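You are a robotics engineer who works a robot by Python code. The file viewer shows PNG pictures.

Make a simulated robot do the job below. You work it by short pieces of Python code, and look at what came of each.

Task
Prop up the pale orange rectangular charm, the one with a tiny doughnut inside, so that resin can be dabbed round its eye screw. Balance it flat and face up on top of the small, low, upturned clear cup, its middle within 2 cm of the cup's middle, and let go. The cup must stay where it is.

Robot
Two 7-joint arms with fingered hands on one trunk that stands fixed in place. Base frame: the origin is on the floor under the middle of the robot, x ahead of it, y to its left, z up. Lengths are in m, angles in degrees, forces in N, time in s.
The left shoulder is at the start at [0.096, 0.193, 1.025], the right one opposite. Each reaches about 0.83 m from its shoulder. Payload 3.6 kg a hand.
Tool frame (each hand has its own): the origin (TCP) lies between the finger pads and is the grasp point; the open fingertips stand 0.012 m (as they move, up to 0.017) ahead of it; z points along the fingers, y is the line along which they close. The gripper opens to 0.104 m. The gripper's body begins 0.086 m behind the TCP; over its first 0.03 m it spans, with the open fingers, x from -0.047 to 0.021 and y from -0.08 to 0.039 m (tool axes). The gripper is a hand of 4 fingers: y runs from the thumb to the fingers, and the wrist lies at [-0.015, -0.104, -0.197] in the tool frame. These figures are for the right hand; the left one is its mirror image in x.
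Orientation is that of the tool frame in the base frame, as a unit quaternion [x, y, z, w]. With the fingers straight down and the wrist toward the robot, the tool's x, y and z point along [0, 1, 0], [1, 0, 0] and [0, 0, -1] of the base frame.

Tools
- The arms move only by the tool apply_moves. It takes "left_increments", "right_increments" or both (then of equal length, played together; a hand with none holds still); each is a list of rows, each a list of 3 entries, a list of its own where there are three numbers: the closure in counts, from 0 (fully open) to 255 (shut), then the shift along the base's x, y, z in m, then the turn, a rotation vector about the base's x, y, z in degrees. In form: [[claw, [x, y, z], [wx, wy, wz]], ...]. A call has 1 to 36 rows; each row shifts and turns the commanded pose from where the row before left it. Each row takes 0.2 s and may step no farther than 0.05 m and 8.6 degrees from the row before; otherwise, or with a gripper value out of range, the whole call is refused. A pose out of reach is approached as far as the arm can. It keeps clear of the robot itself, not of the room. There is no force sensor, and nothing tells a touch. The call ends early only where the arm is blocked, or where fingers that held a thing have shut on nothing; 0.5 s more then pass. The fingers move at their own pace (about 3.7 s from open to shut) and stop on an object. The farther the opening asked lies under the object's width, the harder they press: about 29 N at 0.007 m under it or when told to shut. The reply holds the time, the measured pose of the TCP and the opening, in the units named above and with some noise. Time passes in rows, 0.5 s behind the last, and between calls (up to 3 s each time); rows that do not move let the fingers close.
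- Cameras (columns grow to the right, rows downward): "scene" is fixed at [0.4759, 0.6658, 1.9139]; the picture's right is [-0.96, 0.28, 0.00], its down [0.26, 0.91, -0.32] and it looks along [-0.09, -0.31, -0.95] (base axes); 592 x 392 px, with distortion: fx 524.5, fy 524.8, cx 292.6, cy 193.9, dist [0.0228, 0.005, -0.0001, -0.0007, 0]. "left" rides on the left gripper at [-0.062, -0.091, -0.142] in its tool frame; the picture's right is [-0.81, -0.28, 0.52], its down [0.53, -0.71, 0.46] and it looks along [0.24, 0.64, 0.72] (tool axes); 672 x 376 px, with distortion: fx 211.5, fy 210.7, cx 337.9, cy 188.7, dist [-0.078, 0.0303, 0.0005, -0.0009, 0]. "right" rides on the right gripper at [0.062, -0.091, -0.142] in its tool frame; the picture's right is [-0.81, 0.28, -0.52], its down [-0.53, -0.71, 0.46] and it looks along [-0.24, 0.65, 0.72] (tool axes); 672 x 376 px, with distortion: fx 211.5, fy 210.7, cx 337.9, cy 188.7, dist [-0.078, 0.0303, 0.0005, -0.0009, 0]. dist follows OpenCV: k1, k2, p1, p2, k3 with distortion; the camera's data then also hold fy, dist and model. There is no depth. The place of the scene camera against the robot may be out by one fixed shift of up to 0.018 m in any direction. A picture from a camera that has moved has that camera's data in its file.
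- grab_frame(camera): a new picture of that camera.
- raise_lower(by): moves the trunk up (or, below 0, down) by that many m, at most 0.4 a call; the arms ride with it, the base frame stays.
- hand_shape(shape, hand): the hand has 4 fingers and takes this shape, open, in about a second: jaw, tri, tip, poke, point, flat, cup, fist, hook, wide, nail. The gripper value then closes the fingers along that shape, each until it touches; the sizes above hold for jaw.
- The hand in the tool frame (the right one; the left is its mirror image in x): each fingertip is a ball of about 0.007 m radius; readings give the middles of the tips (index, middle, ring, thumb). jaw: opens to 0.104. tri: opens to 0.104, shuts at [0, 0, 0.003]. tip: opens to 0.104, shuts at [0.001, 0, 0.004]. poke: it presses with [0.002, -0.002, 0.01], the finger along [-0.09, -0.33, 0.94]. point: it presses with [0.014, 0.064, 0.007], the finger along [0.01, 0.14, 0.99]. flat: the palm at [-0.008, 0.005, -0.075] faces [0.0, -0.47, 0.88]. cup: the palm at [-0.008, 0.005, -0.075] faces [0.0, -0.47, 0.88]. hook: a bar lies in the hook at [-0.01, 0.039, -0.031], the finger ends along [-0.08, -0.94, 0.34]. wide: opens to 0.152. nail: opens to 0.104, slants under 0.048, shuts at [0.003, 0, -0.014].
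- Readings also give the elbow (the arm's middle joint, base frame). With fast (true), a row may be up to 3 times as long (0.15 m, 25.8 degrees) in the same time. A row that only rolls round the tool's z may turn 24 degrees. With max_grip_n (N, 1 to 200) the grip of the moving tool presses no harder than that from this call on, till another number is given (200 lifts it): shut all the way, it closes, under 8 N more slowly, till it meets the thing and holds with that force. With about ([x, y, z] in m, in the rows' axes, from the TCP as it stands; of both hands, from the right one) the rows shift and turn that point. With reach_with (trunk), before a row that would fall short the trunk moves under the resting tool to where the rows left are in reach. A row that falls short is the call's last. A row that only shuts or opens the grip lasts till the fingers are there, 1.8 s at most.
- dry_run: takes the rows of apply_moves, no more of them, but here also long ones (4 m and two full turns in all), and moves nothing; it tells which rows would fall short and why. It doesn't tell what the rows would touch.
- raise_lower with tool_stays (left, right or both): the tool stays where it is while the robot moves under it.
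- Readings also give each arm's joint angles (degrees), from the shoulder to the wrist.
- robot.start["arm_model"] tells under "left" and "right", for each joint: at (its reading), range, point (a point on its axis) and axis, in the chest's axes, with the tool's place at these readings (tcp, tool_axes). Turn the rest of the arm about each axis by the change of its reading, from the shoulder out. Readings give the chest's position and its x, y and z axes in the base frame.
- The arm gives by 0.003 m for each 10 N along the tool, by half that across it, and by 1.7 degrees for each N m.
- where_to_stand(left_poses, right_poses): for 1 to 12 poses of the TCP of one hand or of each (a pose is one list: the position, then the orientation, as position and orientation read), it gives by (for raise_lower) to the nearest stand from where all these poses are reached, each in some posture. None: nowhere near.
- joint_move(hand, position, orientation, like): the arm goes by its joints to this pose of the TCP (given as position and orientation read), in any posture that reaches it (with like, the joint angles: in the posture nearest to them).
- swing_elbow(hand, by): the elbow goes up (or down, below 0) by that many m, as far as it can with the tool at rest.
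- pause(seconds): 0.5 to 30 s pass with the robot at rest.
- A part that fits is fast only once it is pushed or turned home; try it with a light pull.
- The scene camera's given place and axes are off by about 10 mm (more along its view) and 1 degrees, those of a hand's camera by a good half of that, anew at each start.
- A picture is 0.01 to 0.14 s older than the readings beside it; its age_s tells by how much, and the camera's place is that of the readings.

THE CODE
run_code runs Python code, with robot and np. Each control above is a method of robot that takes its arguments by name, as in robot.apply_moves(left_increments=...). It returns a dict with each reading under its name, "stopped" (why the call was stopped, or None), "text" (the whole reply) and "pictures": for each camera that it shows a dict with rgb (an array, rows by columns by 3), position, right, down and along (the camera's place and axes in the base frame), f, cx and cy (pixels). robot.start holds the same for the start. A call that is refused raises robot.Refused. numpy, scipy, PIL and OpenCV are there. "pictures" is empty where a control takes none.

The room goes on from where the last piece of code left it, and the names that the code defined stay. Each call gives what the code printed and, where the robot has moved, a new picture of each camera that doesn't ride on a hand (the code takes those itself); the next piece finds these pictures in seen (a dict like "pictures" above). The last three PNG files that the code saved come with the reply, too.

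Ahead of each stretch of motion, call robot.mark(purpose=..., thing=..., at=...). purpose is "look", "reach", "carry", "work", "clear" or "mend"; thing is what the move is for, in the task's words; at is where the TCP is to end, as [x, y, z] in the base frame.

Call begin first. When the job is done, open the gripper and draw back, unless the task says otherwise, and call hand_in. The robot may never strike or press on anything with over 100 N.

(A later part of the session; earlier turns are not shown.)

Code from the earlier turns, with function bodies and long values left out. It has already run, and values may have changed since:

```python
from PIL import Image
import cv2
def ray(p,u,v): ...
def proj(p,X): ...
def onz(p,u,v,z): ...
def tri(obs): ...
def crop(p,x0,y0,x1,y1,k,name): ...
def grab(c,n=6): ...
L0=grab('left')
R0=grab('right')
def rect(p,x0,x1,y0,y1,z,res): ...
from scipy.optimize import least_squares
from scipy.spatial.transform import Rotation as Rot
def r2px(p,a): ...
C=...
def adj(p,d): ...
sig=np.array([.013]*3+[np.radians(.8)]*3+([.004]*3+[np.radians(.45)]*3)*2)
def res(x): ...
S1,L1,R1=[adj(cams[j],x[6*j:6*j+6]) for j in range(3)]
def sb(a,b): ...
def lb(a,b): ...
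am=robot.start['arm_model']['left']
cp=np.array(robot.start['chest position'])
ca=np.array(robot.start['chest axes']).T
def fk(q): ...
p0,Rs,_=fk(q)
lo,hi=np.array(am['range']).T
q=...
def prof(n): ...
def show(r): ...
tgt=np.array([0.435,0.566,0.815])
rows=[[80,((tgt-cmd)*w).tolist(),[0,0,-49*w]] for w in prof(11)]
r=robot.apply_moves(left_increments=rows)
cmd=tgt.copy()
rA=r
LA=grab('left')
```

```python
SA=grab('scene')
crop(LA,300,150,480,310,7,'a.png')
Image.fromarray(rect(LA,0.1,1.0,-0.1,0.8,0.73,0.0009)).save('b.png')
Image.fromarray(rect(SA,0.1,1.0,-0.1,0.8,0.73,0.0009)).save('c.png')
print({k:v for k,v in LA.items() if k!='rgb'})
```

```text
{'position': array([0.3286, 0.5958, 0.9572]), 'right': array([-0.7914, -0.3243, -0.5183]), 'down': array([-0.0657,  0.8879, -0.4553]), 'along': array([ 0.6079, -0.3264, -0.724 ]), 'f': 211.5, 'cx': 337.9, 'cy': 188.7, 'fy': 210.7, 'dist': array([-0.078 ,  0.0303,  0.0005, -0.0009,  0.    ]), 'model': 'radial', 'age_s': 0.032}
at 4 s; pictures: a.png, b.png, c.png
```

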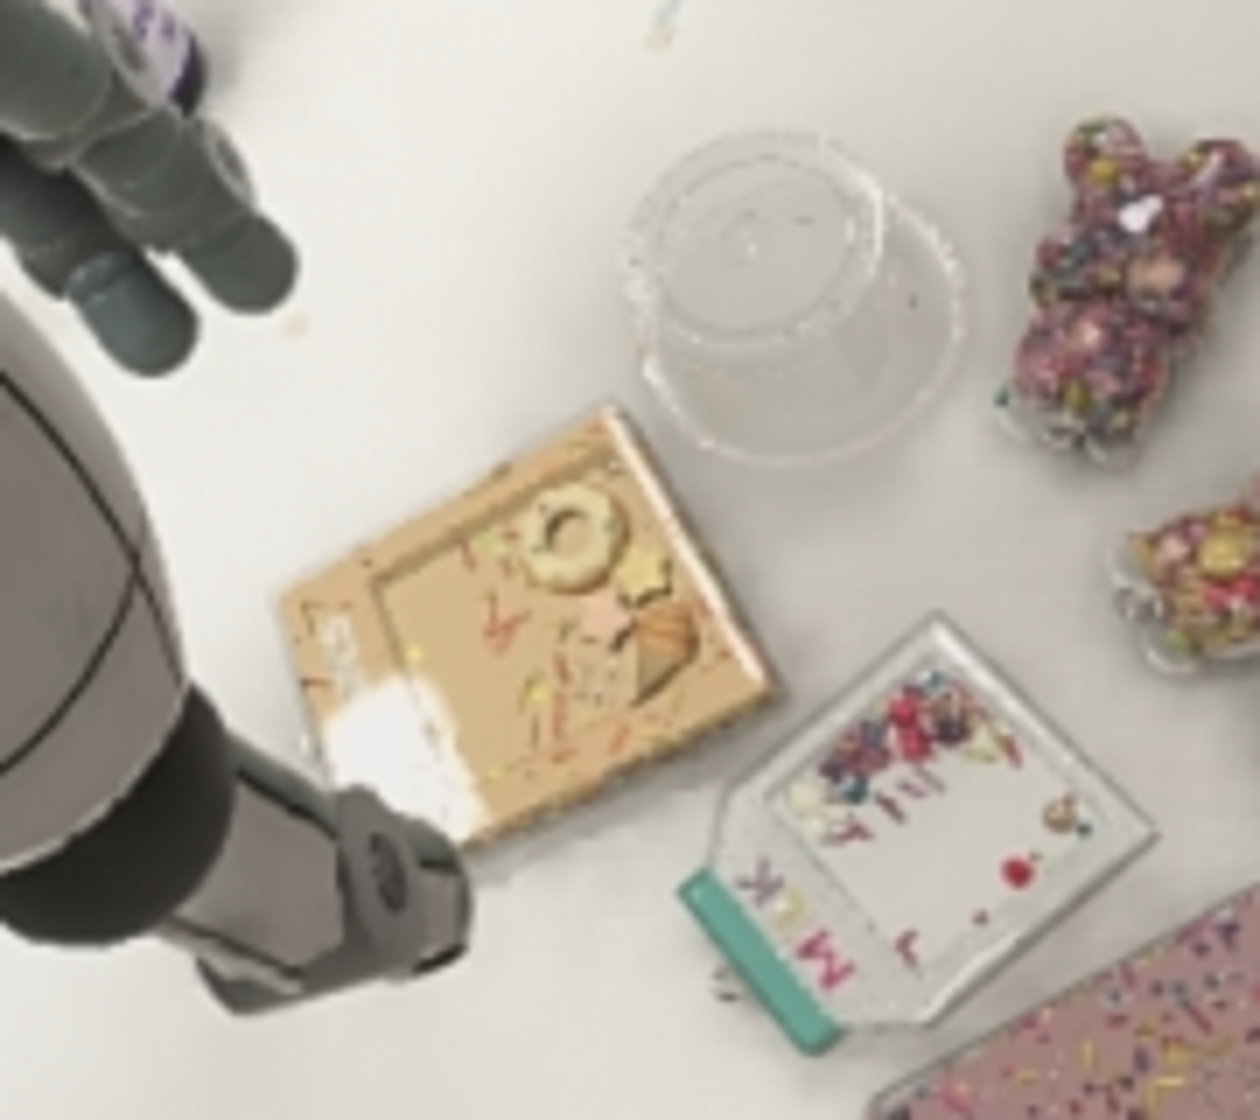

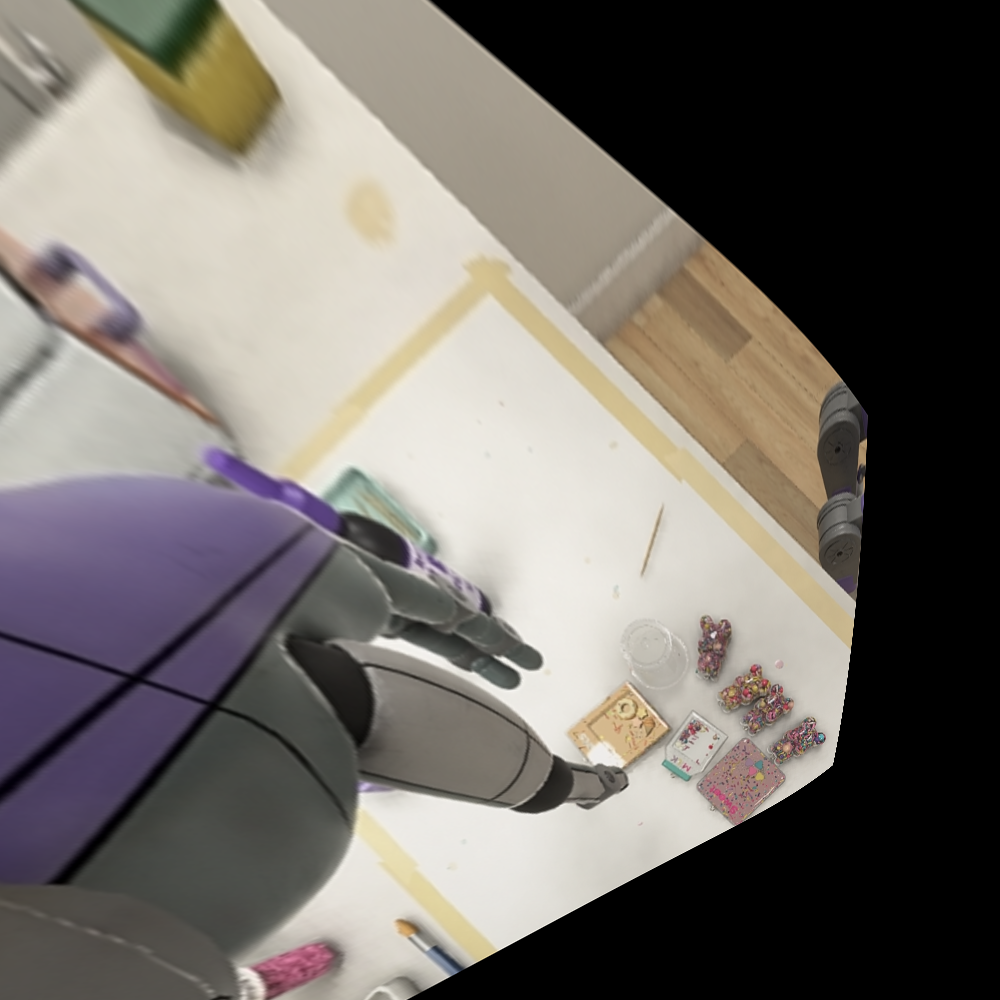

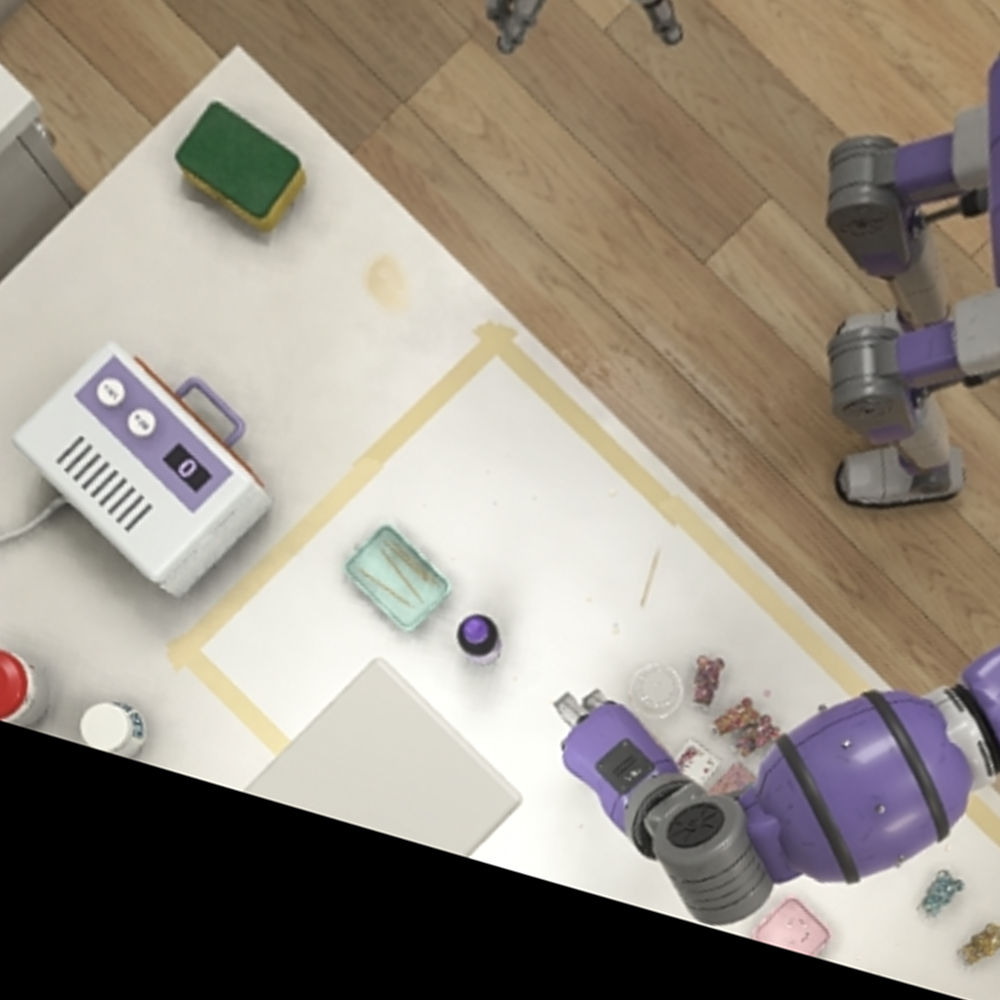

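```python
def la(a,b): return 300+a/7-.5,150+b/7-.5
C2=[list(c)+[None] for c in C]
for i,a in {0:(490,293),2:(371,212),3:(614,445),4:(489,455),5:(530,450),6:(588,561),7:(779,664),8:(616,591),10:(501,404)}.items(): C2[i][3]=a
C2+= [[(651,577),(652,561),None,(652.5,540)],[(639,842),None,None,(641,823)],[(552,702),None,None,(548,672)]]
cams=[SA,L0,R0,LA]
def blob(p,uv,rad):
    im=p['rgb'].astype(float);u,v=uv
    for it in range(3):
        x0,y0=int(round(u)),int(round(v));n=rad+2
        w=im[y0-n:y0+n+1,x0-n:x0+n+1];Y,X=np.mgrid[y0-n:y0+n+1,x0-n:x0+n+1]
        rr=np.hypot(X-u,Y-v);bg=np.median(w[rr>rad],0)
        d=np.clip((bg-w).sum(2),0,None)*(rr<=rad);d=np.clip(d-.3*d.max(),0,None)
        u,v=(d*X).sum()/d.sum(),(d*Y).sum()/d.sum()
    return np.array([u,v])
obs=[]
for i,c in enumerate(C2):
    for j,a in enumerate(c):
        if a is None: continue
        uv=r2px(cams[j],a);s=0.6
        if i in (3,4,5,6,7,8,10,11,13,14):
            u2=blob(cams[j],uv,7 if (i==7 and j==3) else 5 if (i==8 and j==3) else 3)
            if np.linalg.norm(u2-uv)<1.3: uv=u2;s=.3
        if i==2:s=.8
        if i==12:s=1.
        obs.append((i,j,uv,s))
obs.append((9,3,np.array([330.5,20]),.7))
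# free 3D points
F=[[(0,sb(405,645)),(1,lb(322,283)),(3,la(570,533))],[(0,sb(372,500)),(1,lb(397,245)),(3,la(610,400))],
   [(0,(250+722/7-.5,250+569/7-.5)),(1,lb(287,814)),(3,(1001/2-.5,651/2-.5))],[(0,(250+713/7-.5,250+538/7-.5)),(1,lb(320,796)),(3,(1001/2-.5,624/2-.5))],
   [(0,sb(875,712)),(3,la(1017,872))]]
def adjc(p,d):
    B=np.stack([p['right'],p['down'],p['along']],1);return adj(p,np.r_[B@d[:3],B@d[3:]])
def tool(r):
    return np.array(r['left_position']),Rot.from_quat(r['left_orientation']).as_matrix()
tp,tR=tool(rA);tips=tp+np.array(rA['left_fingertips'])@tR.T
print('tips proj',(proj(LA,tips)+.5-[300,150])*7)
def mk(x): return [adj(SA,x[:6]),adj(adjc(L0,x[6:12]),x[19:25]),adjc(R0,x[12:18]),adjc(LA,x[6:12])]
N=len(C2)
def res(x):
    cs=mk(x);z=x[18];pts=x[25:25+2*N].reshape(-1,2);fp=x[25+2*N:].reshape(-1,3)
    r=[(proj(cs[j],[*pts[i],z])[0]-uv)/s for i,j,uv,s in obs]
    r+=[(proj(cs[j],fp[i])[0]-uv)/.5 for i,f in enumerate(F) for j,uv in f]
    r+=[(proj(cs[3],tips[0])[0]-la(252,267))/1.2,(proj(cs[3],tips[1])[0]-la(150,331))/1.2]
    return np.concatenate(r+[x[:18]/sig,x[19:25]/np.array([.0004]*3+[.001]*3)])
x0=np.concatenate([np.zeros(18),[0.74],np.zeros(6)]+[[1-(c[1] or c[0])[0]*.0009,-.1+(c[1] or c[0])[1]*.0009] for c in C2]+[onz(LA,*f[-1][1],.75) for f in F])
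o=least_squares(res,x0,x_scale=0.01,loss='soft_l1');x=o.x
print(o.cost,len(o.fun),x[18],np.sqrt(np.linalg.inv(o.jac.T@o.jac)[18,18]))
for j in range(3):print(x[6*j:6*j+3].round(4),np.degrees(x[6*j+3:6*j+6]).round(2))
print(x[25+2*N:].reshape(-1,3).round(4));print(o.fun.round(1))
S2,L02,R2,LA2=mk(x);zt=x[18];he=x[6:12].copy();se=x[:6].copy()
```

```text
tips proj [[ 227.35981801  274.75023868]
 [ 135.72460265  333.18137773]
 [-236.81991998  541.99633763]
 [ 387.16549999  899.32867867]]
15.969295904602932 154 0.7500749040959586 0.0016861168101556761
[ 0.0003 -0.0083 -0.0004] [-0.58  0.36 -0.26]
[-0.0015 -0.0003  0.0019] [-0.26 -0.24 -0.13]
[-0.0015 -0.0047 -0.0103] [-0.32 -0.23  0.22]
[[0.4256 0.5455 0.7599]
 [0.4253 0.5236 0.7595]
 [0.3208 0.598  0.7574]
 [0.3213 0.5895 0.7564]
 [0.3599 0.5749 0.7562]]
[ 0.1 -0.1  0.  -0.1  0.   0.  -0.   0.3 -0.  -0.3 -0.4  1.   0.4 -0.1
  0.2  0.6  0.3 -0.1  0.3  0.3 -0.2  0.4 -1.5 -0.9  0.2  1.   0.1 -1.
  0.9  0.5  0.7 -0.7 -0.2 -0.   0.  -0.5 -0.3 -0.1  0.5  0.   0.8 -0.1
  0.  -0.1 -0.5  0.3 -0.9 -0.7 -0.4 -0.5 -1.1 -0.3  0.  -0.5 -0.2  0.
  0.2  0.1 -0.1  0.1 -0.4  0.  -0.3 -0.1  0.4 -0.   0.1  0.2 -0.5 -0.5
 -0.4  0.   0.1  0.9 -0.1  0.2  0.2  1.3 -0.2 -0.7 -0.   0.8 -0.3  1.4
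  0.6 -0.3  0.3  0.1  0.7 -0.4 -0.2  0.   0.4  0.1 -0.1 -0.1  0.6 -0.7
  0.8 -0.1  0.4 -0.3 -0.3  0.1 -0.   0.6  0.2  0.2 -0.  -0.2  0.2 -0.1
  0.  -0.5  0.1  0.1 -0.3  1.1 -0.1  0.2  0.1 -0.3  0.   0.1  0.  -0.
 -0.9  0.4  0.2 -0.3  0.  -0.6 -0.  -0.7  0.5 -0.3 -0.4 -0.1  0.5 -0.6
 -0.5 -0.3 -0.4 -1.2 -2.6 -0.7 -0.5  0.5  0.1 -0.1  0.1 -0.2 -0.2  0.2]
at 4 s; pictures: none, as the robot has not moved
```

```python
ex=tR[:,0].copy();ey=tR[:,1].copy();print(ex,ey)
def rect2(p,c,z,half=0.1,res=0.0002):
    a=np.arange(-half,half,res);A,B=np.meshgrid(a,a)
    W=np.array([c[0],c[1],0])+(-A.ravel())[:,None]*ex+(-B.ravel())[:,None]*ey;W[:,2]=z
    uv=proj(p,W).reshape(*A.shape,2).astype(np.float32)
    return cv2.remap(p['rgb'],uv[...,0],uv[...,1],cv2.INTER_CUBIC)
im=rect2(LA2,tp,0.759).copy()
for t in np.array(rA['left_fingertips'])[[0,1,3]]:
    cv2.circle(im,(int(500-t[0]/.0002),int(500-t[1]/.0002)),35,(255,0,0),1)
cv2.drawMarker(im,(500,500),(0,0,255))
Image.fromarray(im).save('a.png')
def circ(P_):
    P_=np.array(P_)[:,:2];o=least_squares(lambda c:np.linalg.norm(P_-c[:2],axis=1)-c[2],[*P_.mean(0),.02]);return o.x.round(4),np.abs(o.fun).max().round(4)
base=[(647,370),(680,425),(730,455),(790,466),(860,447),(920,398),(958,330),(958,275),(935,230),(895,192)]
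top=[(770,130),(700,148),(650,200),(630,265),(650,320),(720,350),(790,338),(850,290),(880,225),(865,175),(825,143)]
print('base',circ([onz(LA2,*la(*b),zt+.001) for b in base]))
for z in [.766,.769,.772,.775,.778]: print(z,circ([onz(LA2,*la(*b),z) for b in top]))
crop(LA,380,160,446,225,16,'b.png')
crop(LA,335,200,420,280,14,'c.png')
```

```text
[0.7551131  0.65559187 0.00187312] [ 6.55591872e-01 -7.55115096e-01  6.99671155e-04]
base (array([0.4039, 0.503 , 0.0242]), np.float64(0.0005))
0.766 (array([0.4077, 0.4979, 0.0184]), np.float64(0.0006))
0.769 (array([0.4065, 0.4994, 0.0181]), np.float64(0.0006))
0.772 (array([0.4053, 0.501 , 0.0178]), np.float64(0.0006))
0.775 (array([0.4041, 0.5025, 0.0175]), np.float64(0.0006))
0.778 (array([0.4029, 0.504 , 0.0172]), np.float64(0.0006))
at 4 s; pictures: a.png, b.png, c.png
```

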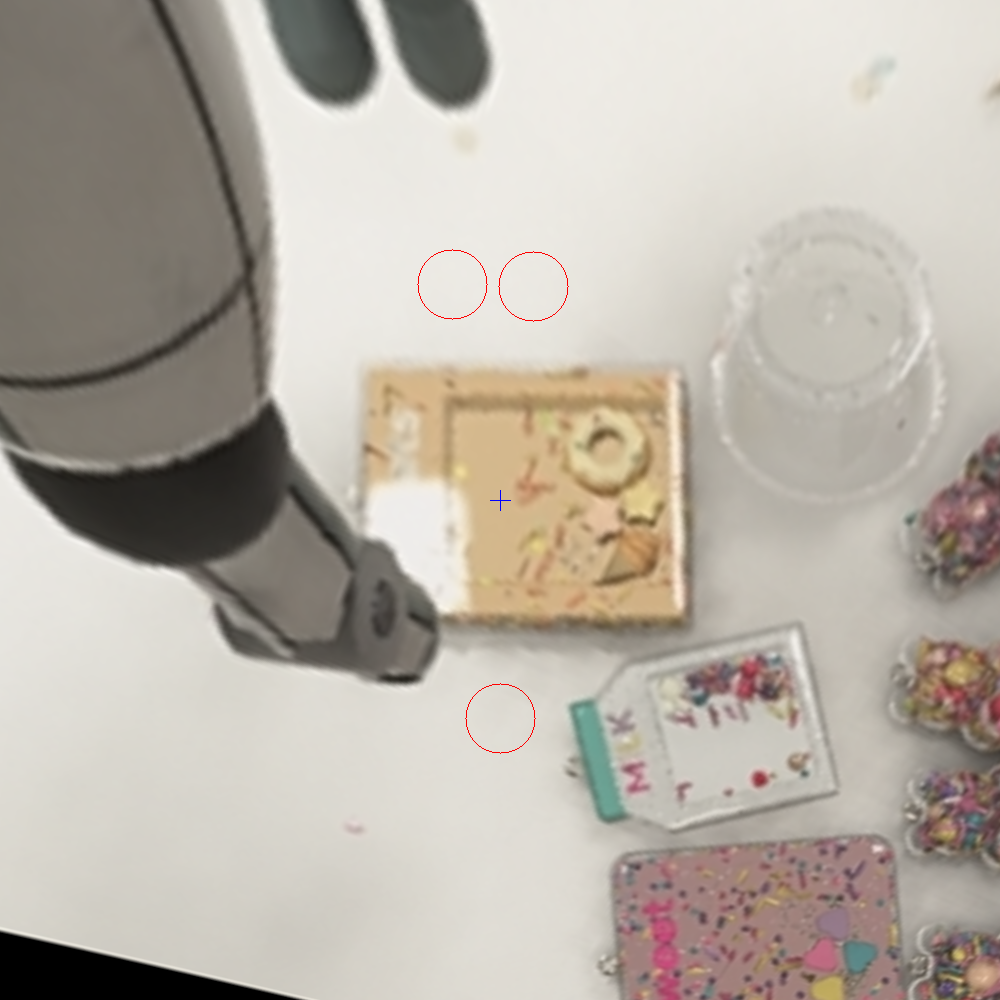

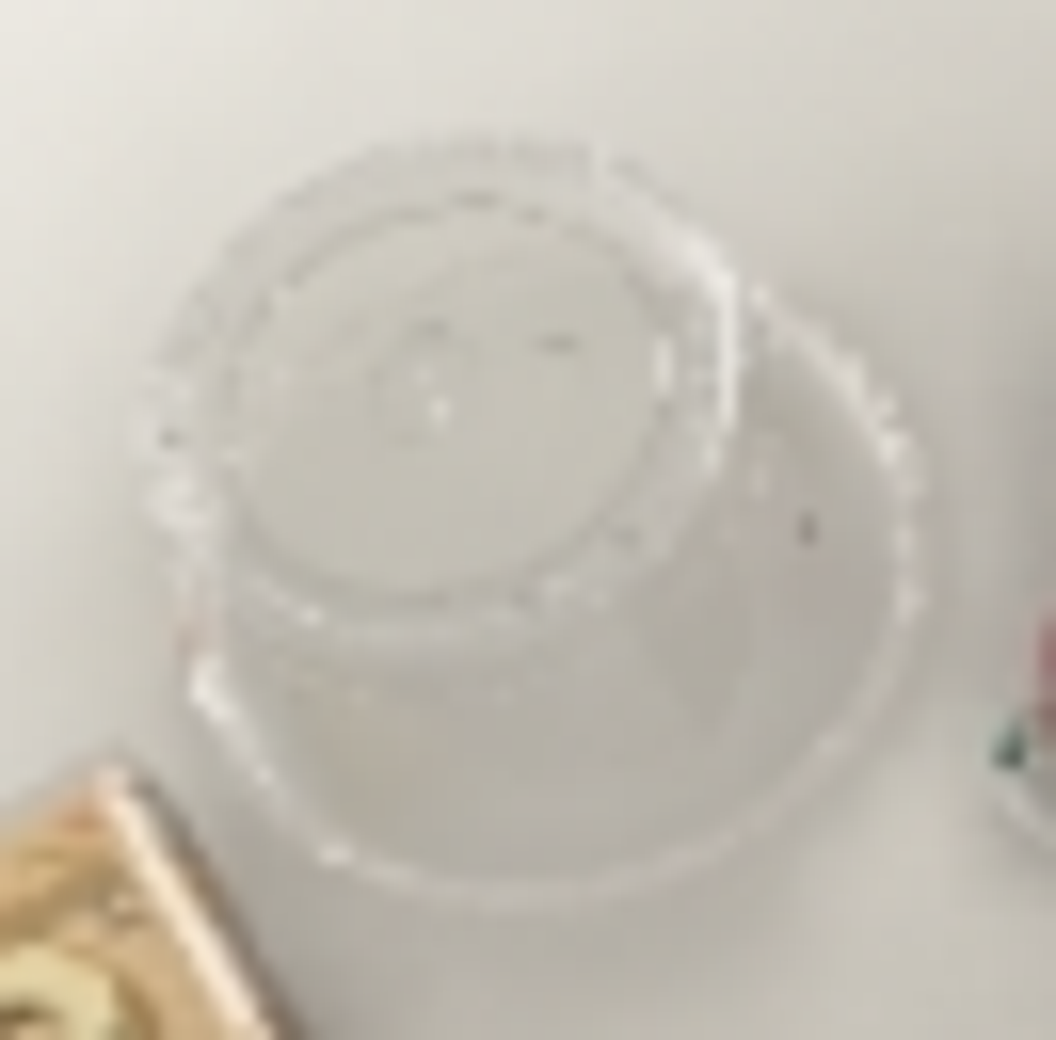

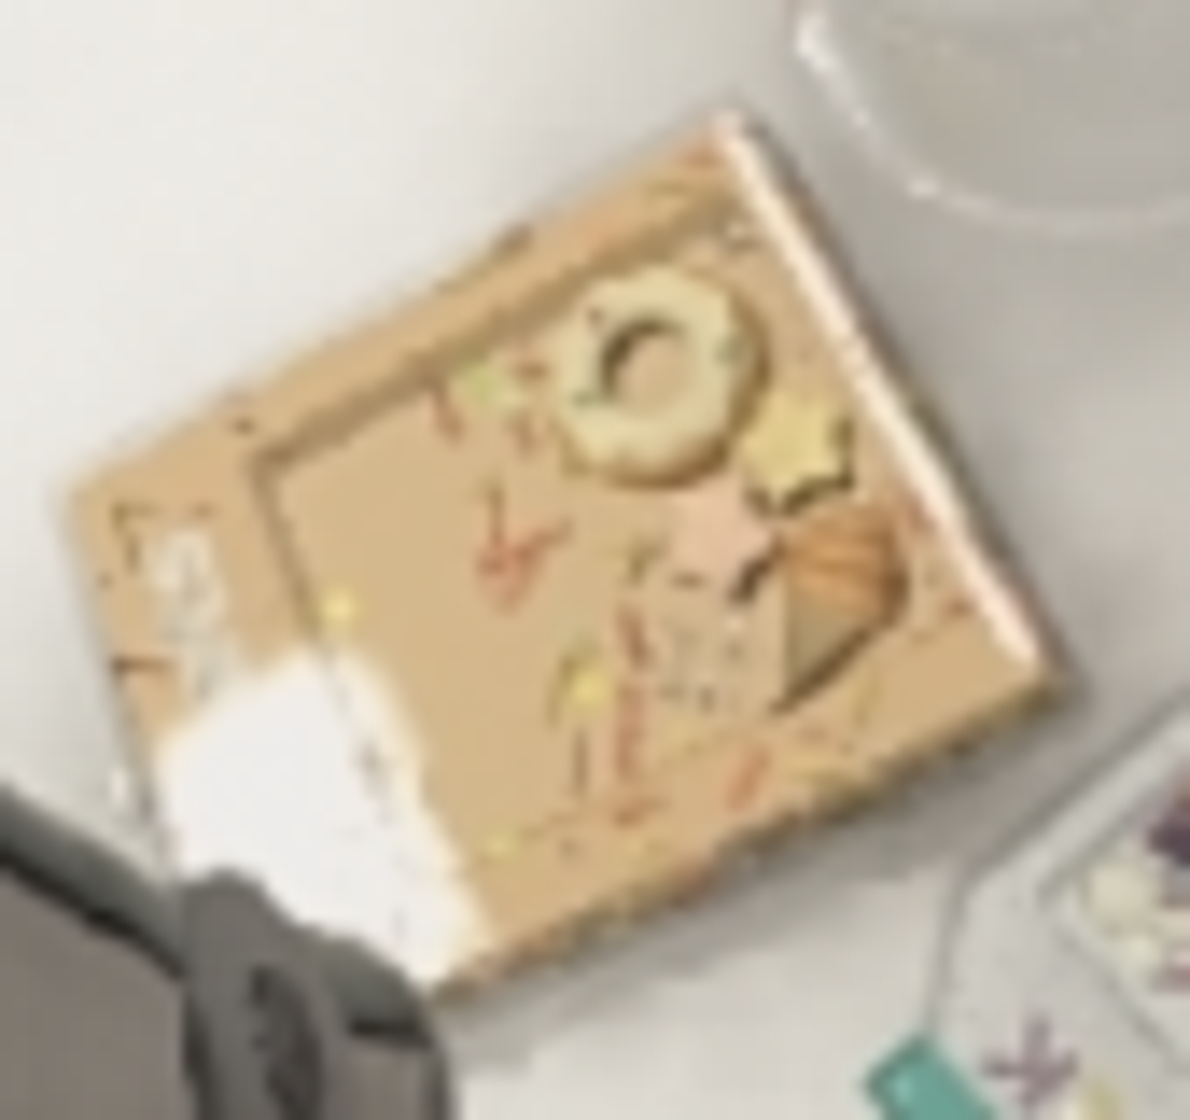

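```python
ex[2]=0;ey[2]=0
charm=tp-0.0048*ex+0.0018*ey;print(charm)
tgt=cmd+(-0.0028*ex+0.0018*ey);tgt[2]=0.762
robot.mark(purpose='reach',thing='pale orange rectangular charm',at=tgt.tolist())
rows=[[96,((tgt-cmd)*w).tolist(),[0,0,-0.8*w]] for w in prof(6)]
r=robot.apply_moves(left_increments=rows);show(r);cmd=tgt.copy()
rB=r;LB=grab('left');LB2=adjc(LB,he)
Image.fromarray(LB['rgb']).resize((1344,752),Image.BICUBIC).save('a.png')
crop(LB,290,140,470,320,6,'b.png')
pts=x[25:25+2*N].reshape(-1,2)
for i in (3,4,5,6,7,8,13,14):
    uv=proj(LB2,[*pts[i],zt])[0]
    try: print(i,uv.round(1),(blob(LB,uv,9 if i==7 else 6 if i==8 else 3)-uv).round(2))
    except Exception as e: print(i,uv)
```

```text
[0.43265552 0.56269395 0.8153    ]
{'stopped': None, 'time': 5.2, 'left_position': [0.4349, 0.5633, 0.7619], 'left_orientation': [0.939, 0.343, 0.0, 0.0], 'left_width': 0.0651, 'left_shape': 'tri', 'left_fingertips': [[-0.0075, 0.0403, 0.0038], [0.0086, 0.0409, 0.004], [0.0247, -0.007, -0.0547], [-0.0004, -0.04, 0.0031]], 'left_joint angles': [-1.4, 98.0, 12.4, 62.0, 148.3, -67.3, -92.4], 'left_elbow': [0.1499, 0.5002, 1.0457], "left joints allow a turn about the tool's z of": [50.0, 0.0], 'chest position': [0.0805, 0.0008, 1.037]}
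3 [395.7  56.7] [1.18 0.71]
4 [331.1  80.6] [1.52 0.6 ]
5 [350.4  72.8] [1.8  0.55]
6 [361.8 113.3] [1.78 0.67]
7 [545.9 180.4] [3.64 1.34]
8 [374.6 128. ] [ 1.31 -0.27]
13 [331.6 335.4] [ 2.9  -2.33]
14 [313.9 180.6] [-3.23 -1.19]
at 5 s; pictures: scene, a.png, b.png
```

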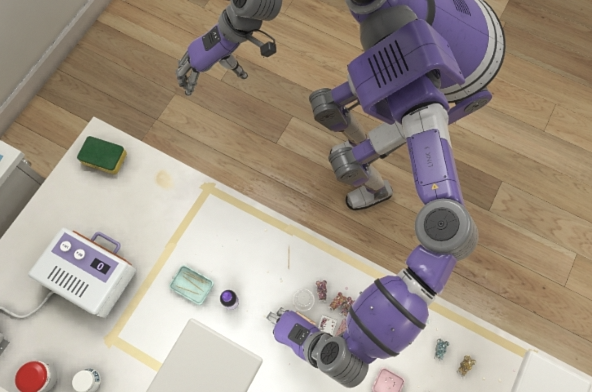

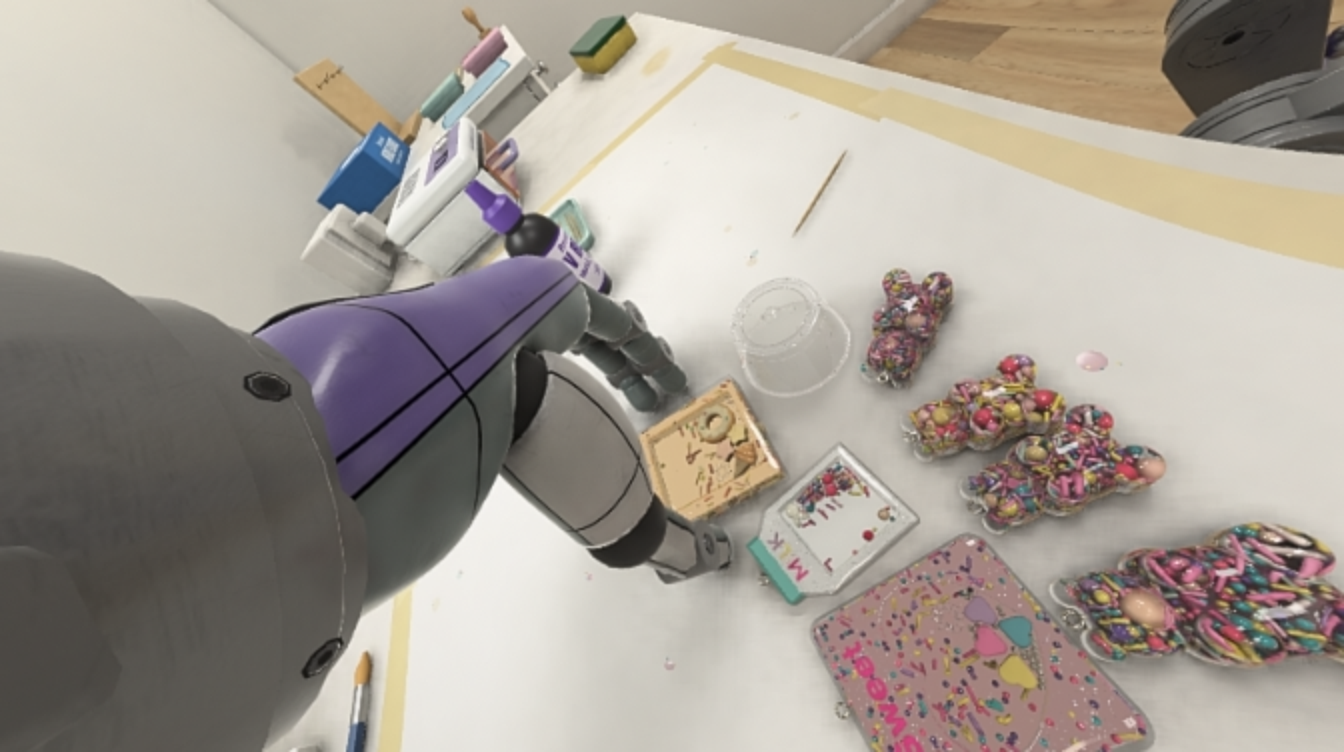

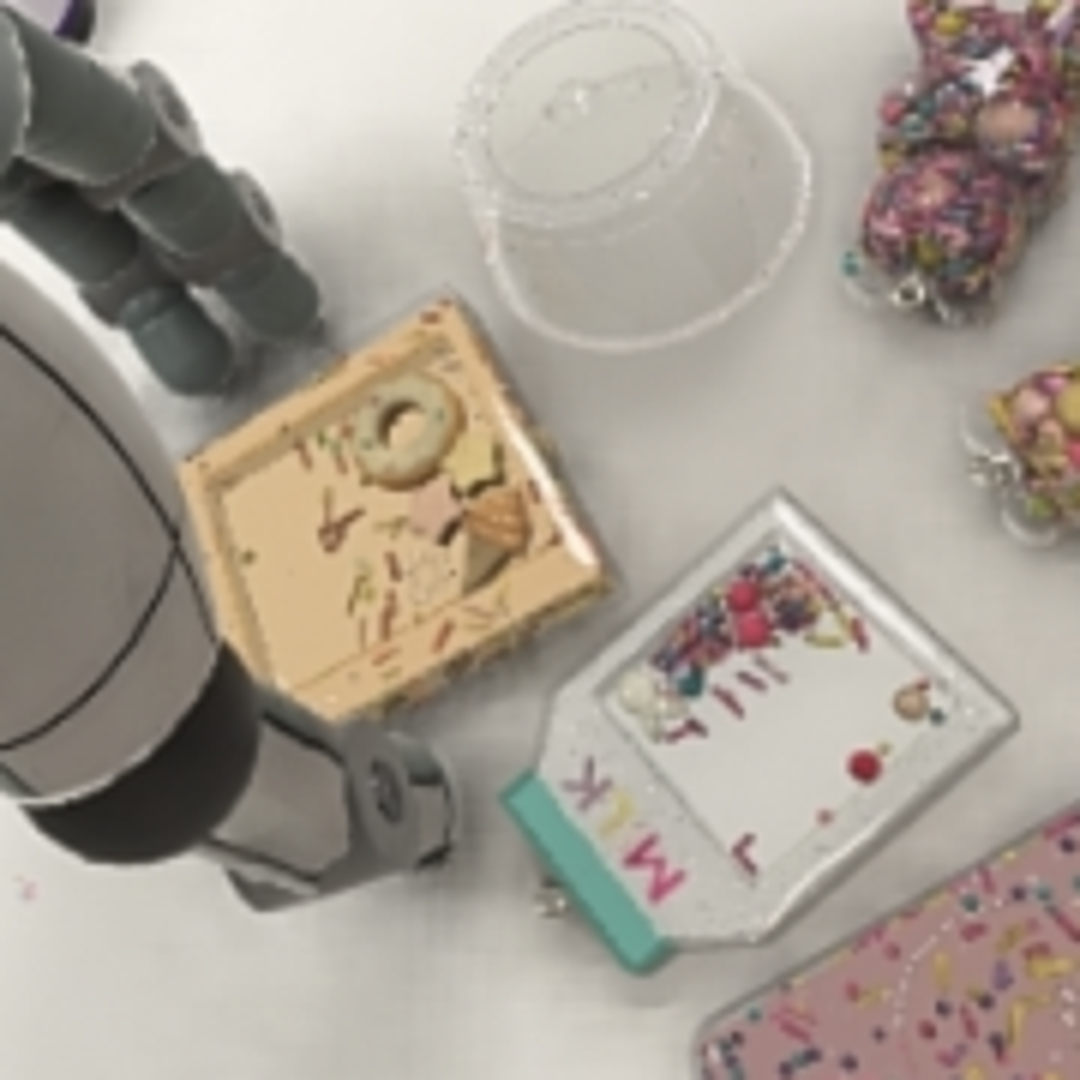

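```python
print(rB['text'])
print({k:v for k,v in LB.items() if k!='rgb'})
def lbb(a,b): return 290+a/6-.5,140+b/6-.5
def h2(a,b): return np.array([a/2-.5,b/2-.5])
obsB=[(0,h2(714,63),.7),(2,h2(656,62),.8),(9,h2(636,12),.7),(12,h2(821,191),1.5)]
for i,a,rad in [(3,(795,116),3),(4,(666,163),3),(5,(705,148),3),(6,(728,229),3),(7,(1091,360),10),(8,(753,257),6),(13,(670,664),5)]:
    uv=blob(LB,h2(*a),rad);print(i,uv,h2(*a));obsB.append((i,uv if np.linalg.norm(uv-h2(*a))<1.2 else h2(*a),.4))
F[0].append((4,lbb(405,428)));F[1].append((4,lbb(450,287)));F[2].append((4,h2(1016,673)));F[3].append((4,h2(1015,631)));F[4].append((4,lbb(864,765)))
F+=[[(3,la(1003,398)),(4,lbb(851,264))],[(3,la(935,610)),(4,lbb(778,487))],[(3,la(1160,835)),(4,lbb(1018,718))],[(3,la(680,890)),(4,lbb(503,797))],
    [(3,la(780,690)),(4,lbb(608,578))],[(3,la(748,240)),(4,lbb(578,95))],[(3,la(1083,828)),(4,lbb(936,716))],[(3,la(981,917)),(4,lbb(825,817))],[(3,la(367,562)),(4,lbb(203,464))],
    [(3,blob(LA,h2(512,599),3)),(4,blob(LB,h2(436,603),4))],[(3,blob(LA,h2(533,573),3)),(4,blob(LB,h2(460,573),3))]]
obs2=obs+[(i,4,uv,s) for i,uv,s in obsB]
def mk(x): return [adj(SA,x[:6]),adj(adjc(L0,x[6:12]),x[19:25]),adjc(R0,x[12:18]),adj(adjc(LA,x[6:12]),x[25:31]),adj(adjc(LB,x[6:12]),x[31:37])]
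tpB,tRB=tool(rB);tipsB=tpB+np.array(rB['left_fingertips'])@tRB.T
def res(x):
    cs=mk(x);z=x[18];pts=x[37:37+2*N].reshape(-1,2);fp=x[37+2*N:].reshape(-1,3)
    r=[(proj(cs[j],[*pts[i],z])[0]-uv)/s for i,j,uv,s in obs2]
    r+=[(proj(cs[j],fp[i])[0]-uv)/.5 for i,f in enumerate(F) for j,uv in f]
    cA=adjc(LA,x[6:12]);cB=adjc(LB,x[6:12])
    r+=[(proj(cA,tips[0])[0]-la(252,267))/1.5,(proj(cA,tips[1])[0]-la(150,331))/1.5,(proj(cB,tipsB[0])[0]-lbb(281,303))/1.5,(proj(cB,tipsB[1])[0]-lbb(195,357))/1.5]
    return np.concatenate(r+[x[:18]/sig,x[19:37]/np.array(([.0005]*3+[.0015]*3)*3)])
x0=np.concatenate([x[:25],np.zeros(12),x[25:25+2*N]]+[onz(LB,*f[-1][1],.755) for f in F])
o=least_squares(res,x0,x_scale=0.01,loss='soft_l1');y=o.x
print(o.cost,len(o.fun),y[18],np.sqrt(np.linalg.inv(o.jac.T@o.jac)[18,18]))
for j in (0,6,12,19,25,31):print(y[j:j+3].round(4),np.degrees(y[j+3:j+6]).round(2))
print(y[37+2*N:].reshape(-1,3).round(4));print(o.fun.round(1));print(tipsB)
```

```text
time: 5.2
left_position: [0.4349, 0.5633, 0.7619]
left_orientation: [0.939, 0.343, 0.0, 0.0]
left_width: 0.0651
left_shape: tri
left_fingertips: [[-0.0075, 0.0403, 0.0038], [0.0086, 0.0409, 0.004], [0.0247, -0.007, -0.0547], [-0.0004, -0.04, 0.0031]]
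left_joint angles: [-1.4, 98.0, 12.4, 62.0, 148.3, -67.3, -92.4]
left_elbow: [0.1499, 0.5002, 1.0457]
right_position: [0.4594, 0.0585, 0.979]
right_orientation: [0.707, 0.708, 0.0, 0.0]
right_width: 0.1039
right_shape: jaw
right_fingertips: [[0.0059, 0.0585, 0.0023], [-0.0109, 0.0594, 0.0041], [-0.028, 0.0593, 0.0003], [0.0, -0.0589, 0.002]]
right_joint angles: [143.5, 13.6, -77.1, 112.6, -105.5, 104.4, -85.3]
right_elbow: [0.3895, -0.2385, 1.1213]
left joints allow a turn about the tool's z of: [50.0, 0.0]
trunk travel left (down, up): [-0.252, 0.284]
chest position: [0.0805, 0.0008, 1.037]
chest axes: [[0.8023, 0.0, -0.5969], [0.0, 1.0, 0.0], [0.5969, 0.0, 0.8023]]
{'position': array([0.329 , 0.5921, 0.9022]), 'right': array([-0.7973, -0.3116, -0.5169]), 'down': array([-0.0506,  0.888 , -0.4571]), 'along': array([ 0.6013, -0.3383, -0.7238]), 'f': 211.5, 'cx': 337.9, 'cy': 188.7, 'fy': 210.7, 'dist': array([-0.078 ,  0.0303,  0.0005, -0.0009,  0.    ]), 'model': 'radial', 'age_s': 0.024}
3 [396.87986744  57.38111019] [397.   57.5]
4 [332.64285714  81.15178571] [332.5  81. ]
5 [352.24324324  73.30561331] [352.   73.5]
6 [363.55059356 113.98982476] [363.5 114. ]
7 [549.50933532 181.77520538] [545.  179.5]
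8 [375.86840149 127.7330855 ] [376. 128.]
13 [334.34793337 332.5203578 ] [334.5 331.5]
27.84111115158132 246 0.7497955824638596 0.002013351151165053
[ 0.0006 -0.0057  0.0065] [-0.66  0.4  -0.31]
[-0.0021 -0.0001 -0.0011] [-0.24 -0.22 -0.11]
[ 0.0007 -0.0033 -0.0127] [-0.34 -0.15  0.23]
[ 0.     -0.0001 -0.0001] [-0.05 -0.01  0.01]
[-0.     -0.0004 -0.001 ] [ 0.02  0.02 -0.03]
[0.     0.001  0.0008] [ 0.02 -0.03  0.03]
[[0.4251 0.5459 0.758 ]
 [0.4244 0.5237 0.7585]
 [0.3192 0.5994 0.7561]
 [0.3197 0.5903 0.7556]
 [0.3587 0.5755 0.754 ]
 [0.3707 0.5134 0.7511]
 [0.3745 0.5447 0.7507]
 [0.3444 0.5675 0.7565]
 [0.3984 0.5896 0.753 ]
 [0.3903 0.5613 0.7574]
 [0.4006 0.5053 0.7796]
 [0.3533 0.5677 0.748 ]
 [0.3628 0.5813 0.748 ]
 [0.4578 0.5564 0.7583]
 [0.58   0.6777 0.7445]
 [0.5658 0.6548 0.7473]]
[ 0.  -0.1 -0.  -0.1  0.1 -0.  -0.2  0.4 -0.  -0.3 -0.4  0.9  0.3 -0.1
  0.1  0.6  0.4 -0.1  0.4  0.4 -0.2  0.4 -1.4 -0.9  0.3  1.1  0.2 -1.
  0.8  0.7  0.7 -0.6 -0.2  0.  -0.  -0.5 -0.3 -0.   0.7 -0.1  0.9  0.1
 -0.   0.  -0.4  0.3 -0.7 -0.7 -0.5 -0.3 -1.4 -0.4  0.1 -0.3 -0.3 -0.3
  0.2 -0.1 -0.7 -0.4 -0.6 -0.2 -0.3 -0.3  0.2 -0.3  0.   0.3 -0.4 -0.4
 -0.4  0.1  0.2  0.9 -0.2  0.3  0.3  1.1 -0.2 -0.7  0.   0.7 -0.4  1.5
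  0.5 -0.4  0.   0.2  0.7 -0.4 -0.1 -0.5  0.4  0.1 -0.1 -0.1  0.4 -0.7
  0.7  0.2  0.2  0.4  0.1 -0.   0.5 -0.1  0.1  0.  -0.2 -0.4 -0.9 -0.2
 -0.4 -0.8  0.4  0.5  0.5  1.  -0.   0.5  0.5  0.1  1.  -0.4  0.4  0.9
 -0.7 -0.4 -0.   0.5  0.5  0.3  0.6 -0.2 -0.6  0.   0.4  0.5 -0.1 -0.2
 -0.4  0.9  0.3 -0.7 -0.2  1.1 -0.   0.3 -0.1 -0.9  0.2  0.3 -0.1  0.2
  0.4  0.  -0.2 -0.1  0.4 -0.1 -0.3  0.1  0.2 -0.1 -0.1  0.1 -0.1  0.
  0.1 -0.  -0.1  0.4  0.1 -0.3 -0.3  0.4  0.2 -0.3  1.  -0.5 -0.7  0.4
  0.  -0.  -0.   0.   0.  -0.  -0.   0.  -0.   0.   0.  -0.   0.  -0.
 -0.   0.   0.  -0.2 -0.   0.2 -0.4  0.2  0.6 -0.4 -1.1  0.2 -0.4 -0.3
  0.  -0.4  0.5 -0.8  0.5 -0.4 -0.5 -0.  -0.3 -0.5 -0.5 -0.3  0.2 -0.8
 -3.2 -0.7 -0.3  0.5  0.1 -0.3 -0.1 -0.6 -0.2  0.1 -0.1 -0.9 -2.1  0.3
  0.2 -0.4  0.   2.1  1.6  0.3 -0.4  0.4]
[[0.45514162 0.52765429 0.7581    ]
 [0.46783767 0.53757297 0.7579    ]
 [0.44927256 0.58457251 0.8166    ]
 [0.40881178 0.59362432 0.7588    ]]
at 5 s; pictures: none, as the robot has not moved
```

```python
he=y[6:12].copy();se=y[:6].copy()
tgt=cmd+[0,0,-0.0012]
robot.mark(purpose='reach',thing='pale orange rectangular charm',at=tgt.tolist())
r=robot.apply_moves(left_increments=[[255,[0,0,-0.0012],[0,0,0]]]+[[255,[0,0,0],[0,0,0]]]*3,max_grip_n=8);show(r);cmd=tgt.copy()
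rC=r;LC=grab('left');print(LC['position'])
crop(LC,290,140,470,320,6,'b.png')
```

```text
{'stopped': None, 'time': 6.5, 'left_position': [0.4344, 0.5631, 0.7617], 'left_orientation': [0.939, 0.343, 0.001, 0.001], 'left_width': 0.0484, 'left_shape': 'tri', 'left_fingertips': [[-0.0087, 0.031, 0.0041], [0.0076, 0.0311, 0.0047], [0.0246, -0.007, -0.0563], [0.0003, -0.0336, 0.0037]], 'left_joint angles': [-1.3, 97.9, 12.4, 62.0, 148.2, -67.3, -92.5], 'left_elbow': [0.1477, 0.5014, 1.0476], "left joints allow a turn about the tool's z of": [50.0, 0.0], 'chest position': [0.0803, 0.0006, 1.037]}
[0.3282 0.5929 0.9034]
at 6 s; pictures: scene, b.png
```

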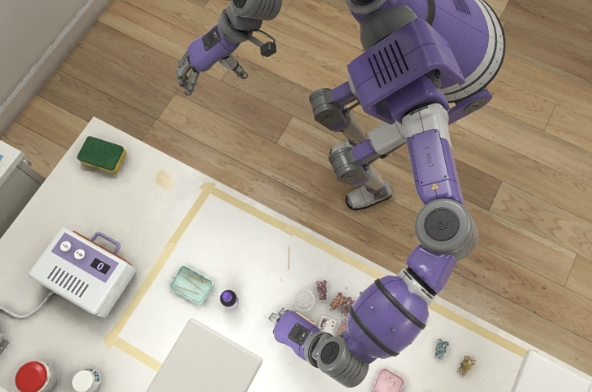

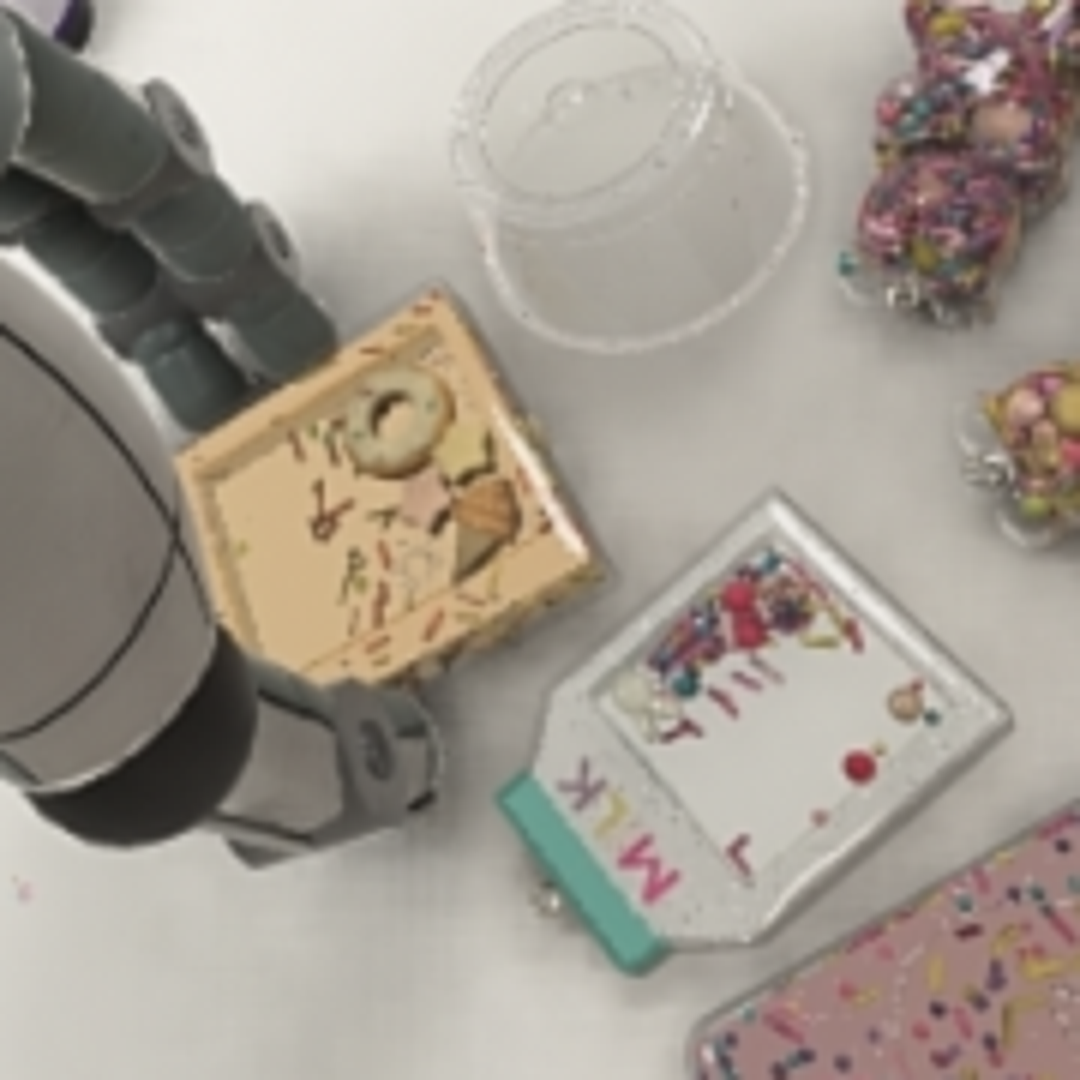

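```python
cs=mk(y);LA3,LB3=cs[3],cs[4]
baseB=[(492,260),(520,312),(565,340),(625,348),(700,330),(760,282),(800,215),(805,165),(780,115),(735,75)]
topB=[(610,-8),(545,15),(490,65),(460,130),(470,185),(520,218),(590,215),(655,185),(705,130),(722,70),(695,20)]
innerB=[(610,20),(550,40),(503,85),(485,140),(505,185),(560,200),(630,175),(678,125),(688,75),(660,32)]
print('baseA',circ([onz(LA3,*la(*b),.751) for b in base]));print('baseB',circ([onz(LB3,*lbb(*b),.751) for b in baseB]))
for z in [.772,.774,.776,.778]: print(z,circ([onz(LA3,*la(*b),z) for b in top]),circ([onz(LB3,*lbb(*b),z) for b in topB]),circ([onz(LB3,*lbb(*b),z) for b in innerB]))
robot.mark(purpose='carry',thing='pale orange rectangular charm',at=[0.4045,0.504,0.787])
tgt=cmd+[0,0,0.045]
r=robot.apply_moves(left_increments=[[255,((tgt-cmd)*w).tolist(),[0,0,0]] for w in prof(6)]);show(r);cmd=tgt.copy()
rD=r;LD=grab('left');print(LD['position'])
crop(LD,290,140,470,320,6,'b.png')
```

```text
baseA (array([0.4027, 0.5033, 0.0243]), np.float64(0.0005))
baseB (array([0.402 , 0.5043, 0.0238]), np.float64(0.0005))
0.772 (array([0.4042, 0.5012, 0.0179]), np.float64(0.0006)) (array([0.4035, 0.5011, 0.0186]), np.float64(0.0005)) (array([0.4034, 0.5018, 0.0145]), np.float64(0.0004))
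0.774 (array([0.4034, 0.5022, 0.0177]), np.float64(0.0006)) (array([0.4024, 0.5025, 0.0183]), np.float64(0.0005)) (array([0.4023, 0.5032, 0.0143]), np.float64(0.0004))
0.776 (array([0.4026, 0.5032, 0.0175]), np.float64(0.0006)) (array([0.4013, 0.5039, 0.018 ]), np.float64(0.0005)) (array([0.4012, 0.5046, 0.0141]), np.float64(0.0004))
0.778 (array([0.4018, 0.5043, 0.0173]), np.float64(0.0006)) (array([0.4002, 0.5053, 0.0177]), np.float64(0.0005)) (array([0.4001, 0.506 , 0.0138]), np.float64(0.0004))
{'stopped': None, 'time': 8.3, 'left_position': [0.4334, 0.562, 0.8048], 'left_orientation': [0.94, 0.342, -0.001, 0.0], 'left_width': 0.0459, 'left_shape': 'tri', 'left_fingertips': [[-0.009, 0.0301, 0.0041], [0.0078, 0.0295, 0.0042], [0.0249, -0.0052, -0.0647], [-0.0003, -0.0321, 0.0028]], 'left_joint angles': [14.7, 94.6, 10.1, 63.9, 136.4, -74.3, -83.6], 'left_elbow': [0.1324, 0.5032, 1.0442], "left joints allow a turn about the tool's z of": [60.0, -250.0], 'chest position': [0.0804, 0.0008, 1.037]}
[0.3283 0.5924 0.9464]
at 8 s; pictures: scene, b.png
```

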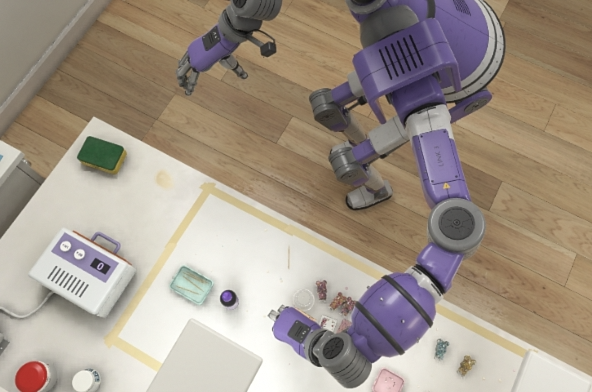

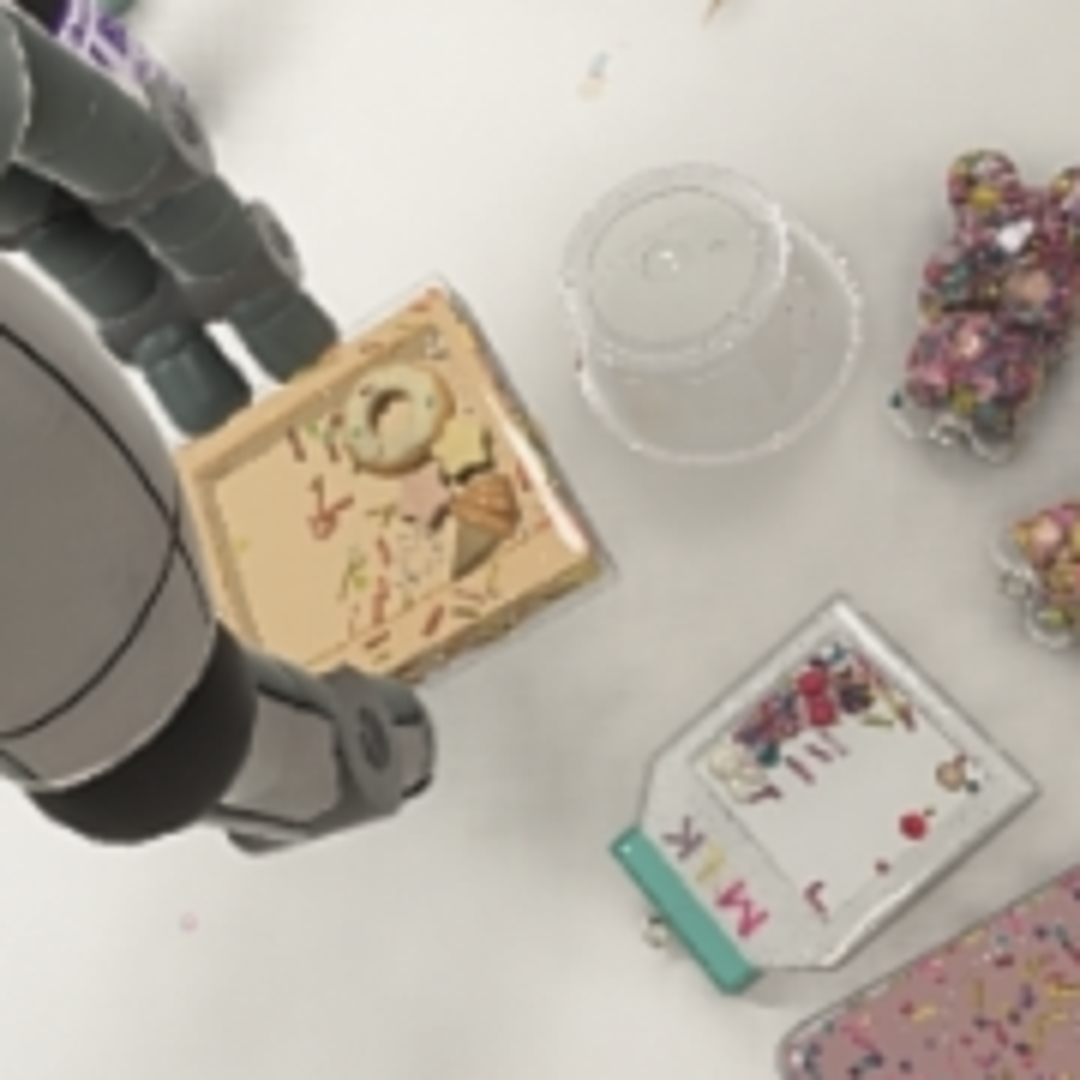

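```python
LD2=adjc(LD,he);tpD,tRD=tool(rD)
baseD=[(582,385),(610,428),(650,455),(710,462),(775,447),(830,400),(860,330),(850,275),(815,235)]
topD=[(690,163),(625,180),(580,225),(565,285),(590,345),(650,362),(720,345),(770,295),(786,240),(755,185)]
print(circ([onz(LD2,*lbb(*b),.751) for b in baseD]))
for z in [.774,.776,.778]: print(z,circ([onz(LD2,*lbb(*b),z) for b in topD]))
ex=tRD[:,0].copy();ey=tRD[:,1].copy();ex[2]=ey[2]=0
zc=tpD[2]-0.0025
c1=onz(LD2,*lbb(438,280),zc);c2=onz(LD2,*lbb(600,560),zc);print(c1,c2,np.linalg.norm(c1-c2))
cc=(c1+c2)/2+0.0325*ex;print(cc,(cc-tpD)@tRD)
im=rect2(LD2,tpD,zc,0.05,0.0001).copy();cv2.drawMarker(im,(500,500),(0,0,255));Image.fromarray(im).save('a.png')
```

```text
(array([0.4017, 0.5042, 0.0242]), np.float64(0.0002))
0.774 (array([0.4025, 0.5026, 0.018 ]), np.float64(0.0006))
0.776 (array([0.4017, 0.5036, 0.0178]), np.float64(0.0006))
0.778 (array([0.4009, 0.5047, 0.0176]), np.float64(0.0006))
[0.42482587 0.52231246 0.8023    ] [0.390088   0.55921544 0.8023    ] 0.050680860369873515
[0.4323585  0.56164835 0.8023    ] [-0.00101927 -0.00039812  0.00250219]
at 8 s; pictures: a.png
```

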